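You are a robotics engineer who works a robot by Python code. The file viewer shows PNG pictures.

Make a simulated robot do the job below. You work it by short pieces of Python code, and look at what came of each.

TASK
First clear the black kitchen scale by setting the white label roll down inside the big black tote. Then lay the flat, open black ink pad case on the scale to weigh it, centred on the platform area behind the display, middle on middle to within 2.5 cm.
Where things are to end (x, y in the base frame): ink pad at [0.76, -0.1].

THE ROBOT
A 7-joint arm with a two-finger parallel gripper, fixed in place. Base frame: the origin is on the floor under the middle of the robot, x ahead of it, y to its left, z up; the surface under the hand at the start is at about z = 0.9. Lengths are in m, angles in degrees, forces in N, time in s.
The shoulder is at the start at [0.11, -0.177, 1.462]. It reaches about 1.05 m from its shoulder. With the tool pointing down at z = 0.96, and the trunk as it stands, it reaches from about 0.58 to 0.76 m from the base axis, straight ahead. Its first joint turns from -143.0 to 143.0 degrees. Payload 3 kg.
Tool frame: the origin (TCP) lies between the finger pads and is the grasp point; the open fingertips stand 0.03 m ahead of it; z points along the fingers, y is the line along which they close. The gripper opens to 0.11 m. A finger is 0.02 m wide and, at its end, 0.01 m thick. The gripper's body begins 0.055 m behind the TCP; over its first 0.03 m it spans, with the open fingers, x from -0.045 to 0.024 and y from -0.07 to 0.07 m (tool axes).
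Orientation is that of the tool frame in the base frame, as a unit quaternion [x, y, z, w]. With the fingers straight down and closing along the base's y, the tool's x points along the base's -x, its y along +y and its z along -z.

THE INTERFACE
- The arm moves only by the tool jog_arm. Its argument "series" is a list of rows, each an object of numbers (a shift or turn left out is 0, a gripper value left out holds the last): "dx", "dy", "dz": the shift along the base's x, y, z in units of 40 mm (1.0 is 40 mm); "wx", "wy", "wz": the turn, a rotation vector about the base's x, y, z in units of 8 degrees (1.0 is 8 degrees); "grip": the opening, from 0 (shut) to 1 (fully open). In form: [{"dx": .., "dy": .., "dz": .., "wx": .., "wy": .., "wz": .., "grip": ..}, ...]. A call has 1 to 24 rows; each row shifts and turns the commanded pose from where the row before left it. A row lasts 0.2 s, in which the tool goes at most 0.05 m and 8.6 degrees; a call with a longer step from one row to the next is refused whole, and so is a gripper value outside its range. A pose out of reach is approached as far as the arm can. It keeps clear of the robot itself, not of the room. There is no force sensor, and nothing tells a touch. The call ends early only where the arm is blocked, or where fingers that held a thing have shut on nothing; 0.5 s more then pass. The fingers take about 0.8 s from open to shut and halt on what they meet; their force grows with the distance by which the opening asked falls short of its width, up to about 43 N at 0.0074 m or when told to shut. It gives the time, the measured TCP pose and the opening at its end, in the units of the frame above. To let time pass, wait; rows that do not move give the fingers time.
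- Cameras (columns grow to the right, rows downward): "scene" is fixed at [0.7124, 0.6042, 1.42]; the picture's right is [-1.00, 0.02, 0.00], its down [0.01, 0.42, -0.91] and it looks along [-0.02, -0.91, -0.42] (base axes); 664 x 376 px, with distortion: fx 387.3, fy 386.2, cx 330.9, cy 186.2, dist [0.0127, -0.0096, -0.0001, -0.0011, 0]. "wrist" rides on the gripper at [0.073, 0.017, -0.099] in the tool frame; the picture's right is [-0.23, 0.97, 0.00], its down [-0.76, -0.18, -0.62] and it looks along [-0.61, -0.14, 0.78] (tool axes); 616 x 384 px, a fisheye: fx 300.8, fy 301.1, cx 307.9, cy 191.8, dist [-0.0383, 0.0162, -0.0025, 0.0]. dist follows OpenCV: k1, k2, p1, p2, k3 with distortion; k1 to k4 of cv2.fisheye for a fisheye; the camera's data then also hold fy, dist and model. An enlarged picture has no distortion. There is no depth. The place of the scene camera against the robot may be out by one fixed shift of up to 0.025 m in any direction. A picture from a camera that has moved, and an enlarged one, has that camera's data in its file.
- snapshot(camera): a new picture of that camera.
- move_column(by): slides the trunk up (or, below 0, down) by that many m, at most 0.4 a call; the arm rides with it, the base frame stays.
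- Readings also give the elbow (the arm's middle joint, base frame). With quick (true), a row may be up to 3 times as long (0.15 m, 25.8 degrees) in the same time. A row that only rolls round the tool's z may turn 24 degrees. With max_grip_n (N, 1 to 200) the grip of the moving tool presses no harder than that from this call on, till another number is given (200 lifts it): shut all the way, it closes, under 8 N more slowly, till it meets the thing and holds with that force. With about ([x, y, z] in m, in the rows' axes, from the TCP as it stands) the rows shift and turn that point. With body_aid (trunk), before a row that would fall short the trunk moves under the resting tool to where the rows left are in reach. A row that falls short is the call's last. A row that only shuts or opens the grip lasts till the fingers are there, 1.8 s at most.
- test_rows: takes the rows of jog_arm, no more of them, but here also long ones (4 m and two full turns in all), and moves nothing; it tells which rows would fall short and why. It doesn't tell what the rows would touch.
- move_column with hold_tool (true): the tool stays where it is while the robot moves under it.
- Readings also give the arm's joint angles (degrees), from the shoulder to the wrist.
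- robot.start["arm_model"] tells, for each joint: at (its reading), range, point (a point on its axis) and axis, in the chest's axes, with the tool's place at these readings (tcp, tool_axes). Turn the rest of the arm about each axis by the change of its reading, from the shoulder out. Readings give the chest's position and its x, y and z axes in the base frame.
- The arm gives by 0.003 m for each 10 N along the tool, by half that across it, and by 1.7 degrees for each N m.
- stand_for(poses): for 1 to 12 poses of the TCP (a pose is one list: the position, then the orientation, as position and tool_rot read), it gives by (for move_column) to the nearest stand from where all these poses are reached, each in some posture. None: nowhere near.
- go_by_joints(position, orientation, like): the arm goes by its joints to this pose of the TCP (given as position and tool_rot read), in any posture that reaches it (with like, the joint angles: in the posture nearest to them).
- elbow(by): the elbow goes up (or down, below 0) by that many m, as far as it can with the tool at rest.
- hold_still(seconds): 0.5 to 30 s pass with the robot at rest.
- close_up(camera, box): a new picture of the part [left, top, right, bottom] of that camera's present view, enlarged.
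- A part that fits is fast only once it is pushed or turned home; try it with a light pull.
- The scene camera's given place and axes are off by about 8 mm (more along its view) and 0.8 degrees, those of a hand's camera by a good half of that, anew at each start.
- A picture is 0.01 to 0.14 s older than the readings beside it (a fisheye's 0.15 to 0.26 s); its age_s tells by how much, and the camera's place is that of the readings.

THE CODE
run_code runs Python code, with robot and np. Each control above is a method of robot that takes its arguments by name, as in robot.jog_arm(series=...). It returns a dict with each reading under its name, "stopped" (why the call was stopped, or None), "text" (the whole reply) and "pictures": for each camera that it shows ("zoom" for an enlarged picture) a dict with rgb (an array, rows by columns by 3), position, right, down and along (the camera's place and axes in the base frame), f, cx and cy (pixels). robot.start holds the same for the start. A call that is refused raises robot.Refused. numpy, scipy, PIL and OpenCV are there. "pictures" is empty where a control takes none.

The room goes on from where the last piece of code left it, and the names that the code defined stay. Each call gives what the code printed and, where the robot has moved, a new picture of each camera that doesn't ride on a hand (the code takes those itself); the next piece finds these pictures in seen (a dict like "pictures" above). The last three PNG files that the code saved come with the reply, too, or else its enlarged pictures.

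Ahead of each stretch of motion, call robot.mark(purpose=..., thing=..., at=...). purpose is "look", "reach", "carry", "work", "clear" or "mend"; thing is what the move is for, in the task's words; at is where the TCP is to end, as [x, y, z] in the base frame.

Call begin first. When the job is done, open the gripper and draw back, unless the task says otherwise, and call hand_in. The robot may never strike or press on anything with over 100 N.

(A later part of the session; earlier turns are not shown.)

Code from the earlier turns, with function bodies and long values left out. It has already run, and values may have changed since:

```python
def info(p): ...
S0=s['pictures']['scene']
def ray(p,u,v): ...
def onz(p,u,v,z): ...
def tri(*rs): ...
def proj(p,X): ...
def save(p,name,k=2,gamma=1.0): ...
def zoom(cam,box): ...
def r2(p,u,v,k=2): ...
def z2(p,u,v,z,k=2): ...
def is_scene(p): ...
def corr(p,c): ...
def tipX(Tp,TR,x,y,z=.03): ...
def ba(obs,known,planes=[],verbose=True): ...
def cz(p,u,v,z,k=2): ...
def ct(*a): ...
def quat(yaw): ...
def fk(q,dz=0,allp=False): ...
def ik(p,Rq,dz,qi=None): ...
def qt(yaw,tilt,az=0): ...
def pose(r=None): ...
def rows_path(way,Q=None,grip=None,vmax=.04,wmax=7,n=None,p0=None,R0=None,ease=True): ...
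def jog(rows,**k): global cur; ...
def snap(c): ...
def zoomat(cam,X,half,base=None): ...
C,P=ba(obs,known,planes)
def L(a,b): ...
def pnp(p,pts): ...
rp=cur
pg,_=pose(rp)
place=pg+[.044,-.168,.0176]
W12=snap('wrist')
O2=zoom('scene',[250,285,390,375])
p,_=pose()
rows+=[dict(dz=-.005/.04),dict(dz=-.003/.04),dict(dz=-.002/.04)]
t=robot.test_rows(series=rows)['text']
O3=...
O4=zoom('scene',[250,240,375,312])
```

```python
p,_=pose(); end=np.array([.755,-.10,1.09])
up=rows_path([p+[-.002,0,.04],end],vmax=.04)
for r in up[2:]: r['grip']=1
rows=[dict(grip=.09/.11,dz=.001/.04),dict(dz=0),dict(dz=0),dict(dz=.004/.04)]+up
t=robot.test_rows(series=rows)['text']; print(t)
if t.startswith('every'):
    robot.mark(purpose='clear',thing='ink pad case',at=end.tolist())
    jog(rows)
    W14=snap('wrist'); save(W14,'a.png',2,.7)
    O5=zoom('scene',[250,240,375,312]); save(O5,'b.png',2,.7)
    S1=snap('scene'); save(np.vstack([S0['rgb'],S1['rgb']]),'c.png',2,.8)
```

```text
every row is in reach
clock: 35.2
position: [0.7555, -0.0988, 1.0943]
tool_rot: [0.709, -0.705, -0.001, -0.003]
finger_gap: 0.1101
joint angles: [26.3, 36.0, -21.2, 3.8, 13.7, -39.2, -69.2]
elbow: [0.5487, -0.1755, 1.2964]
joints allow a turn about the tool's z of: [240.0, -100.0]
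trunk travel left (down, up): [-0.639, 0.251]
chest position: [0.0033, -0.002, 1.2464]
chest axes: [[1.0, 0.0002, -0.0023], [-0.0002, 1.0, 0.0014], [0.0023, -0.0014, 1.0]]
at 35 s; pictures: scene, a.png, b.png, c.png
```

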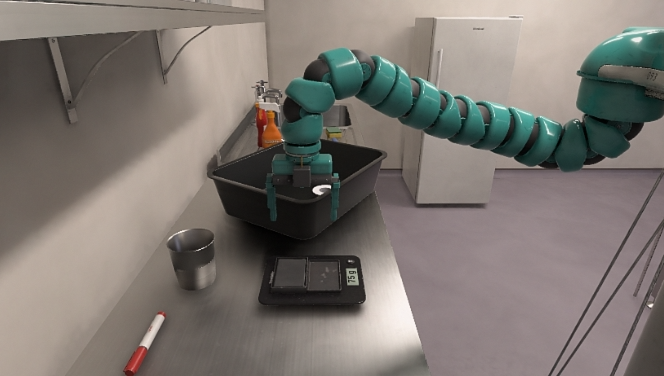

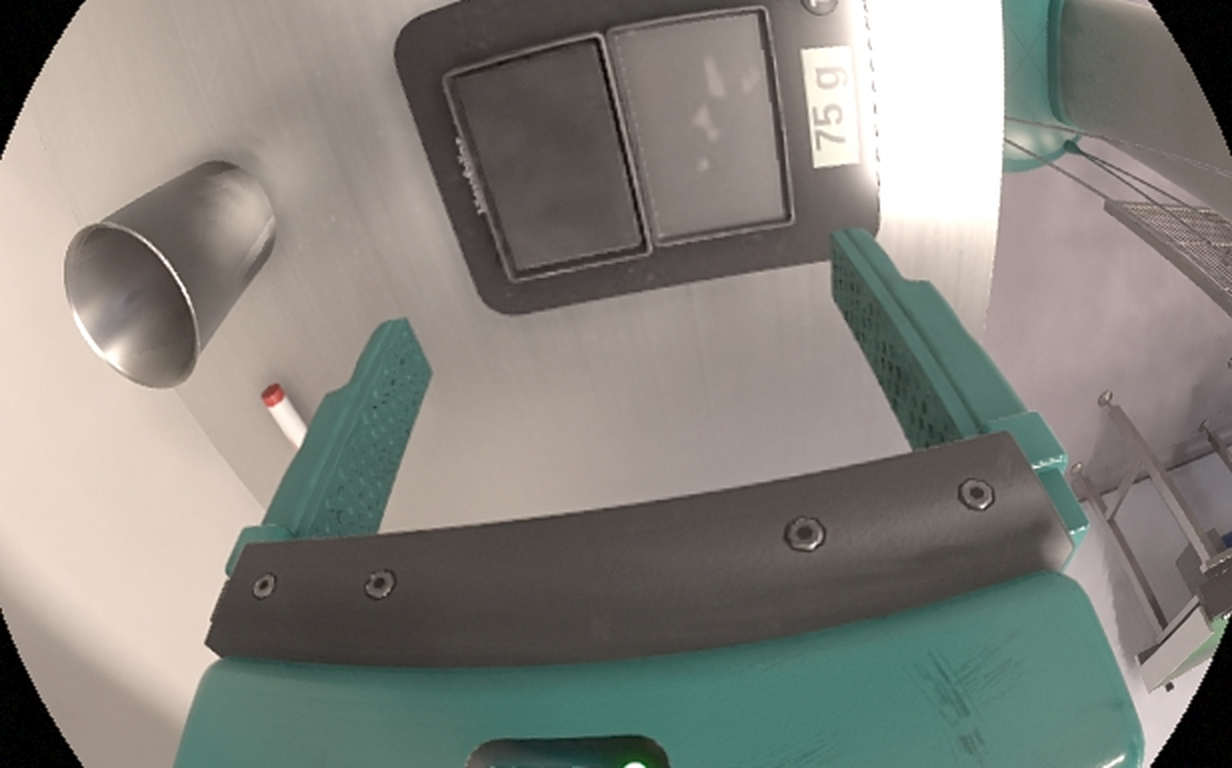

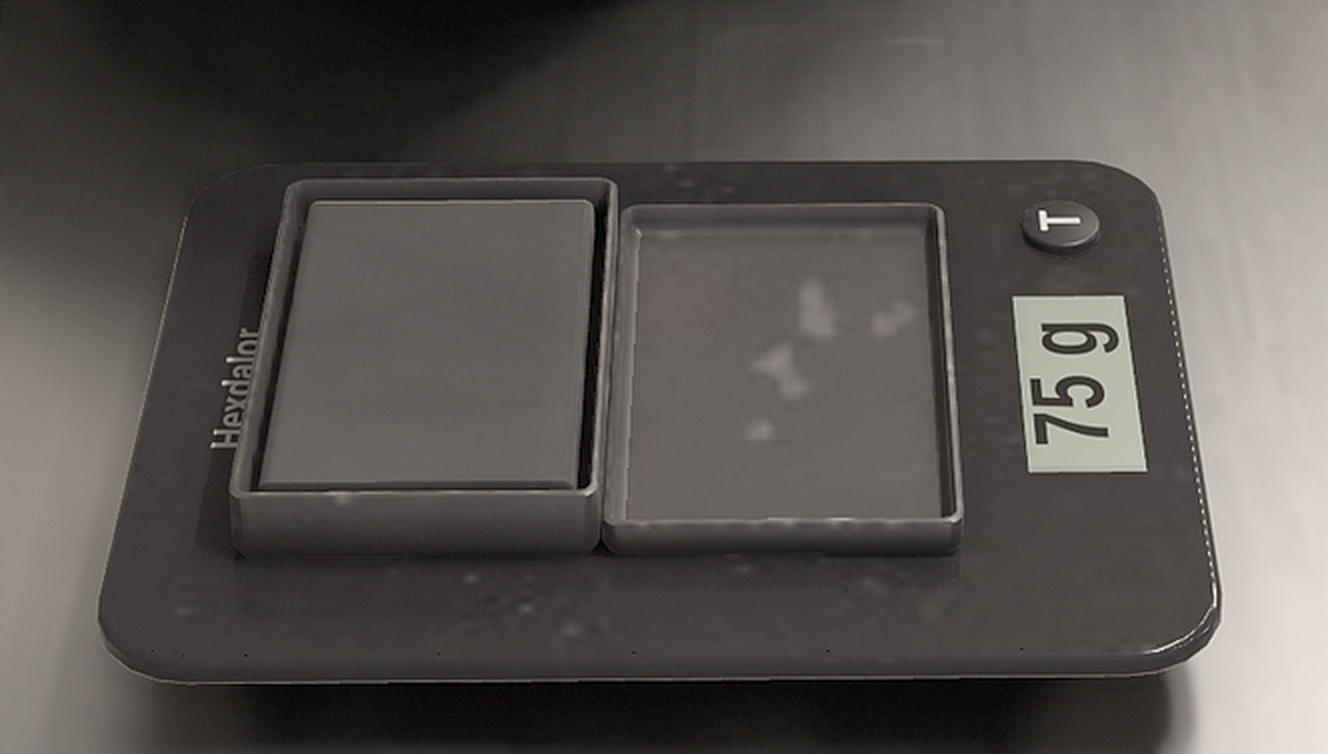

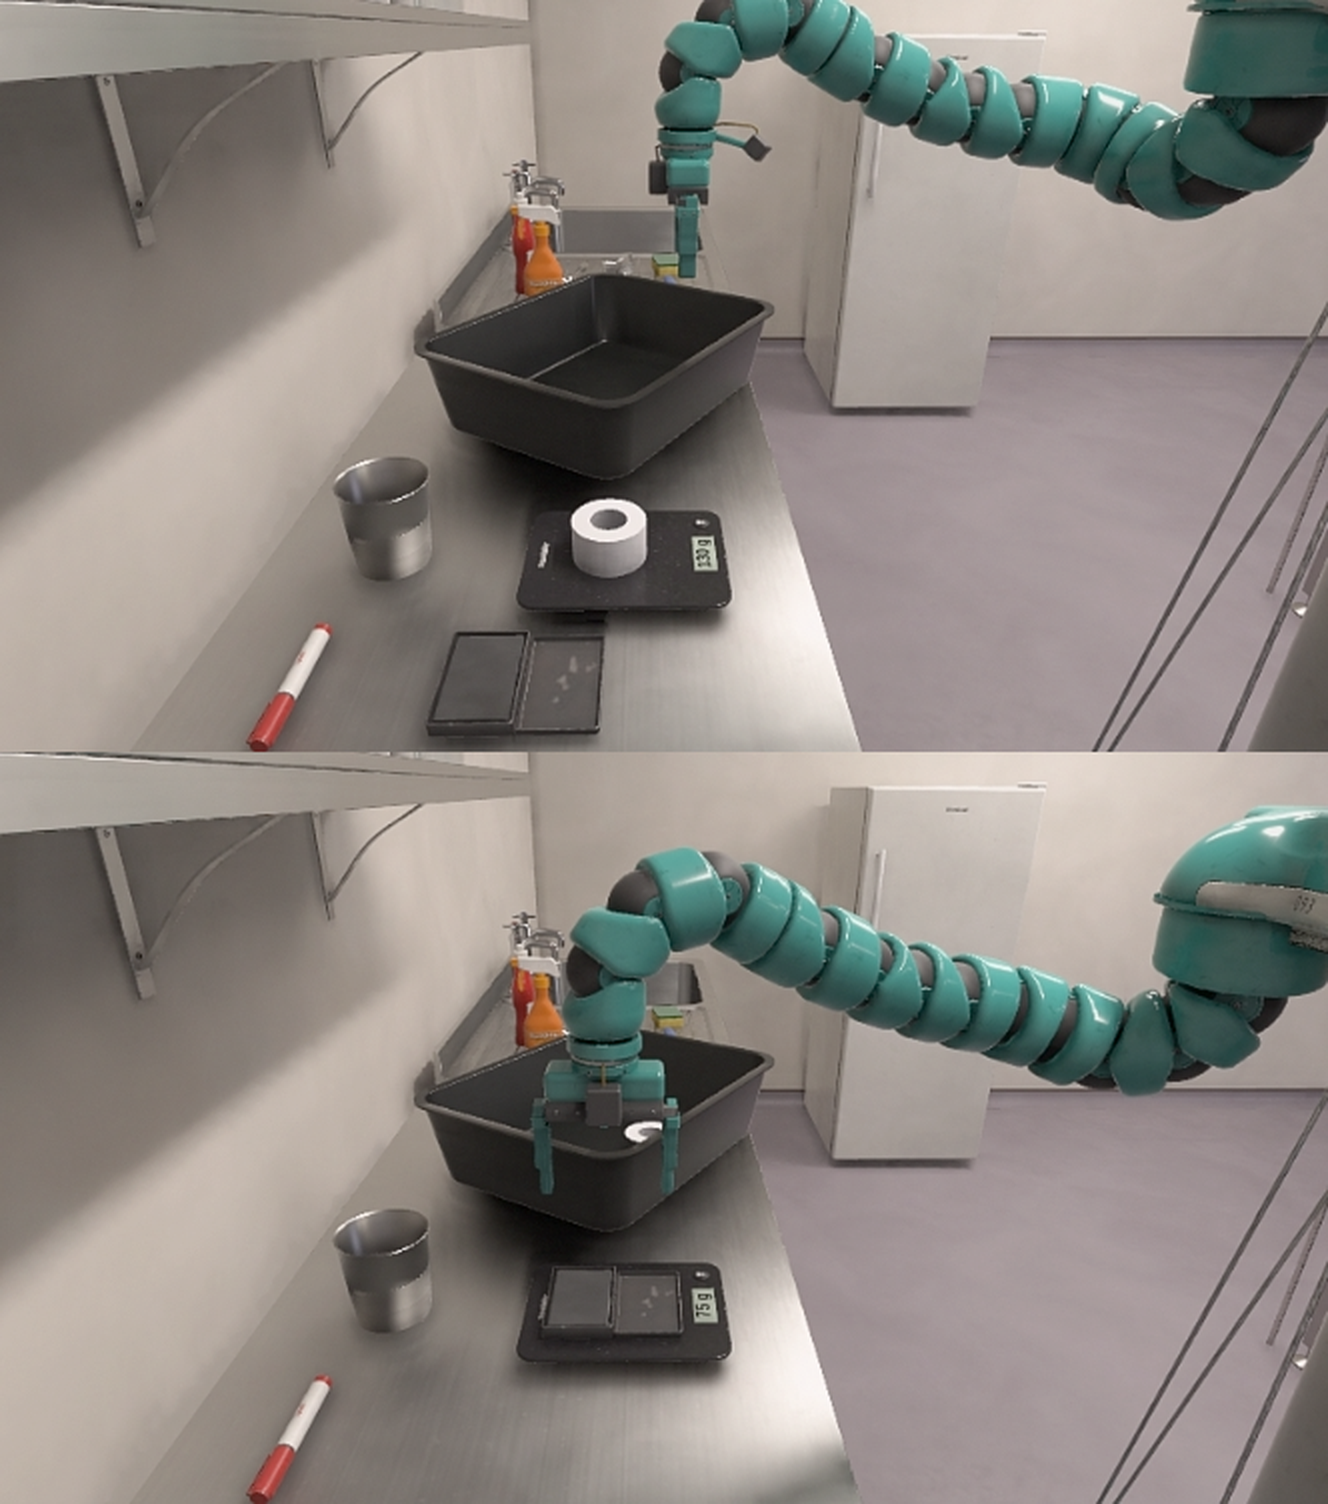

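```python
cs=np.array([cz(O5,292,183,.9326),cz(O5,234,491,.9326),cz(O5,940,207,.9251),cz(O5,960,518,.9251)])
c=cs.mean(0); print(cs,c,np.linalg.norm(c[:2]-[.76,-.10]),np.linalg.norm(c[:2]-[.757,-.1015]))
```

```text
[[ 0.8232 -0.1564  0.9326]
 [ 0.8235 -0.0502  0.9326]
 [ 0.6802 -0.1554  0.9251]
 [ 0.6807 -0.0486  0.9251]] [ 0.7519 -0.1026  0.9289] 0.008522670347833007 0.005229066671763453
at 35 s; pictures: none, as the robot has not moved
```

Request:
hand_in()

```text
Handed in.
```

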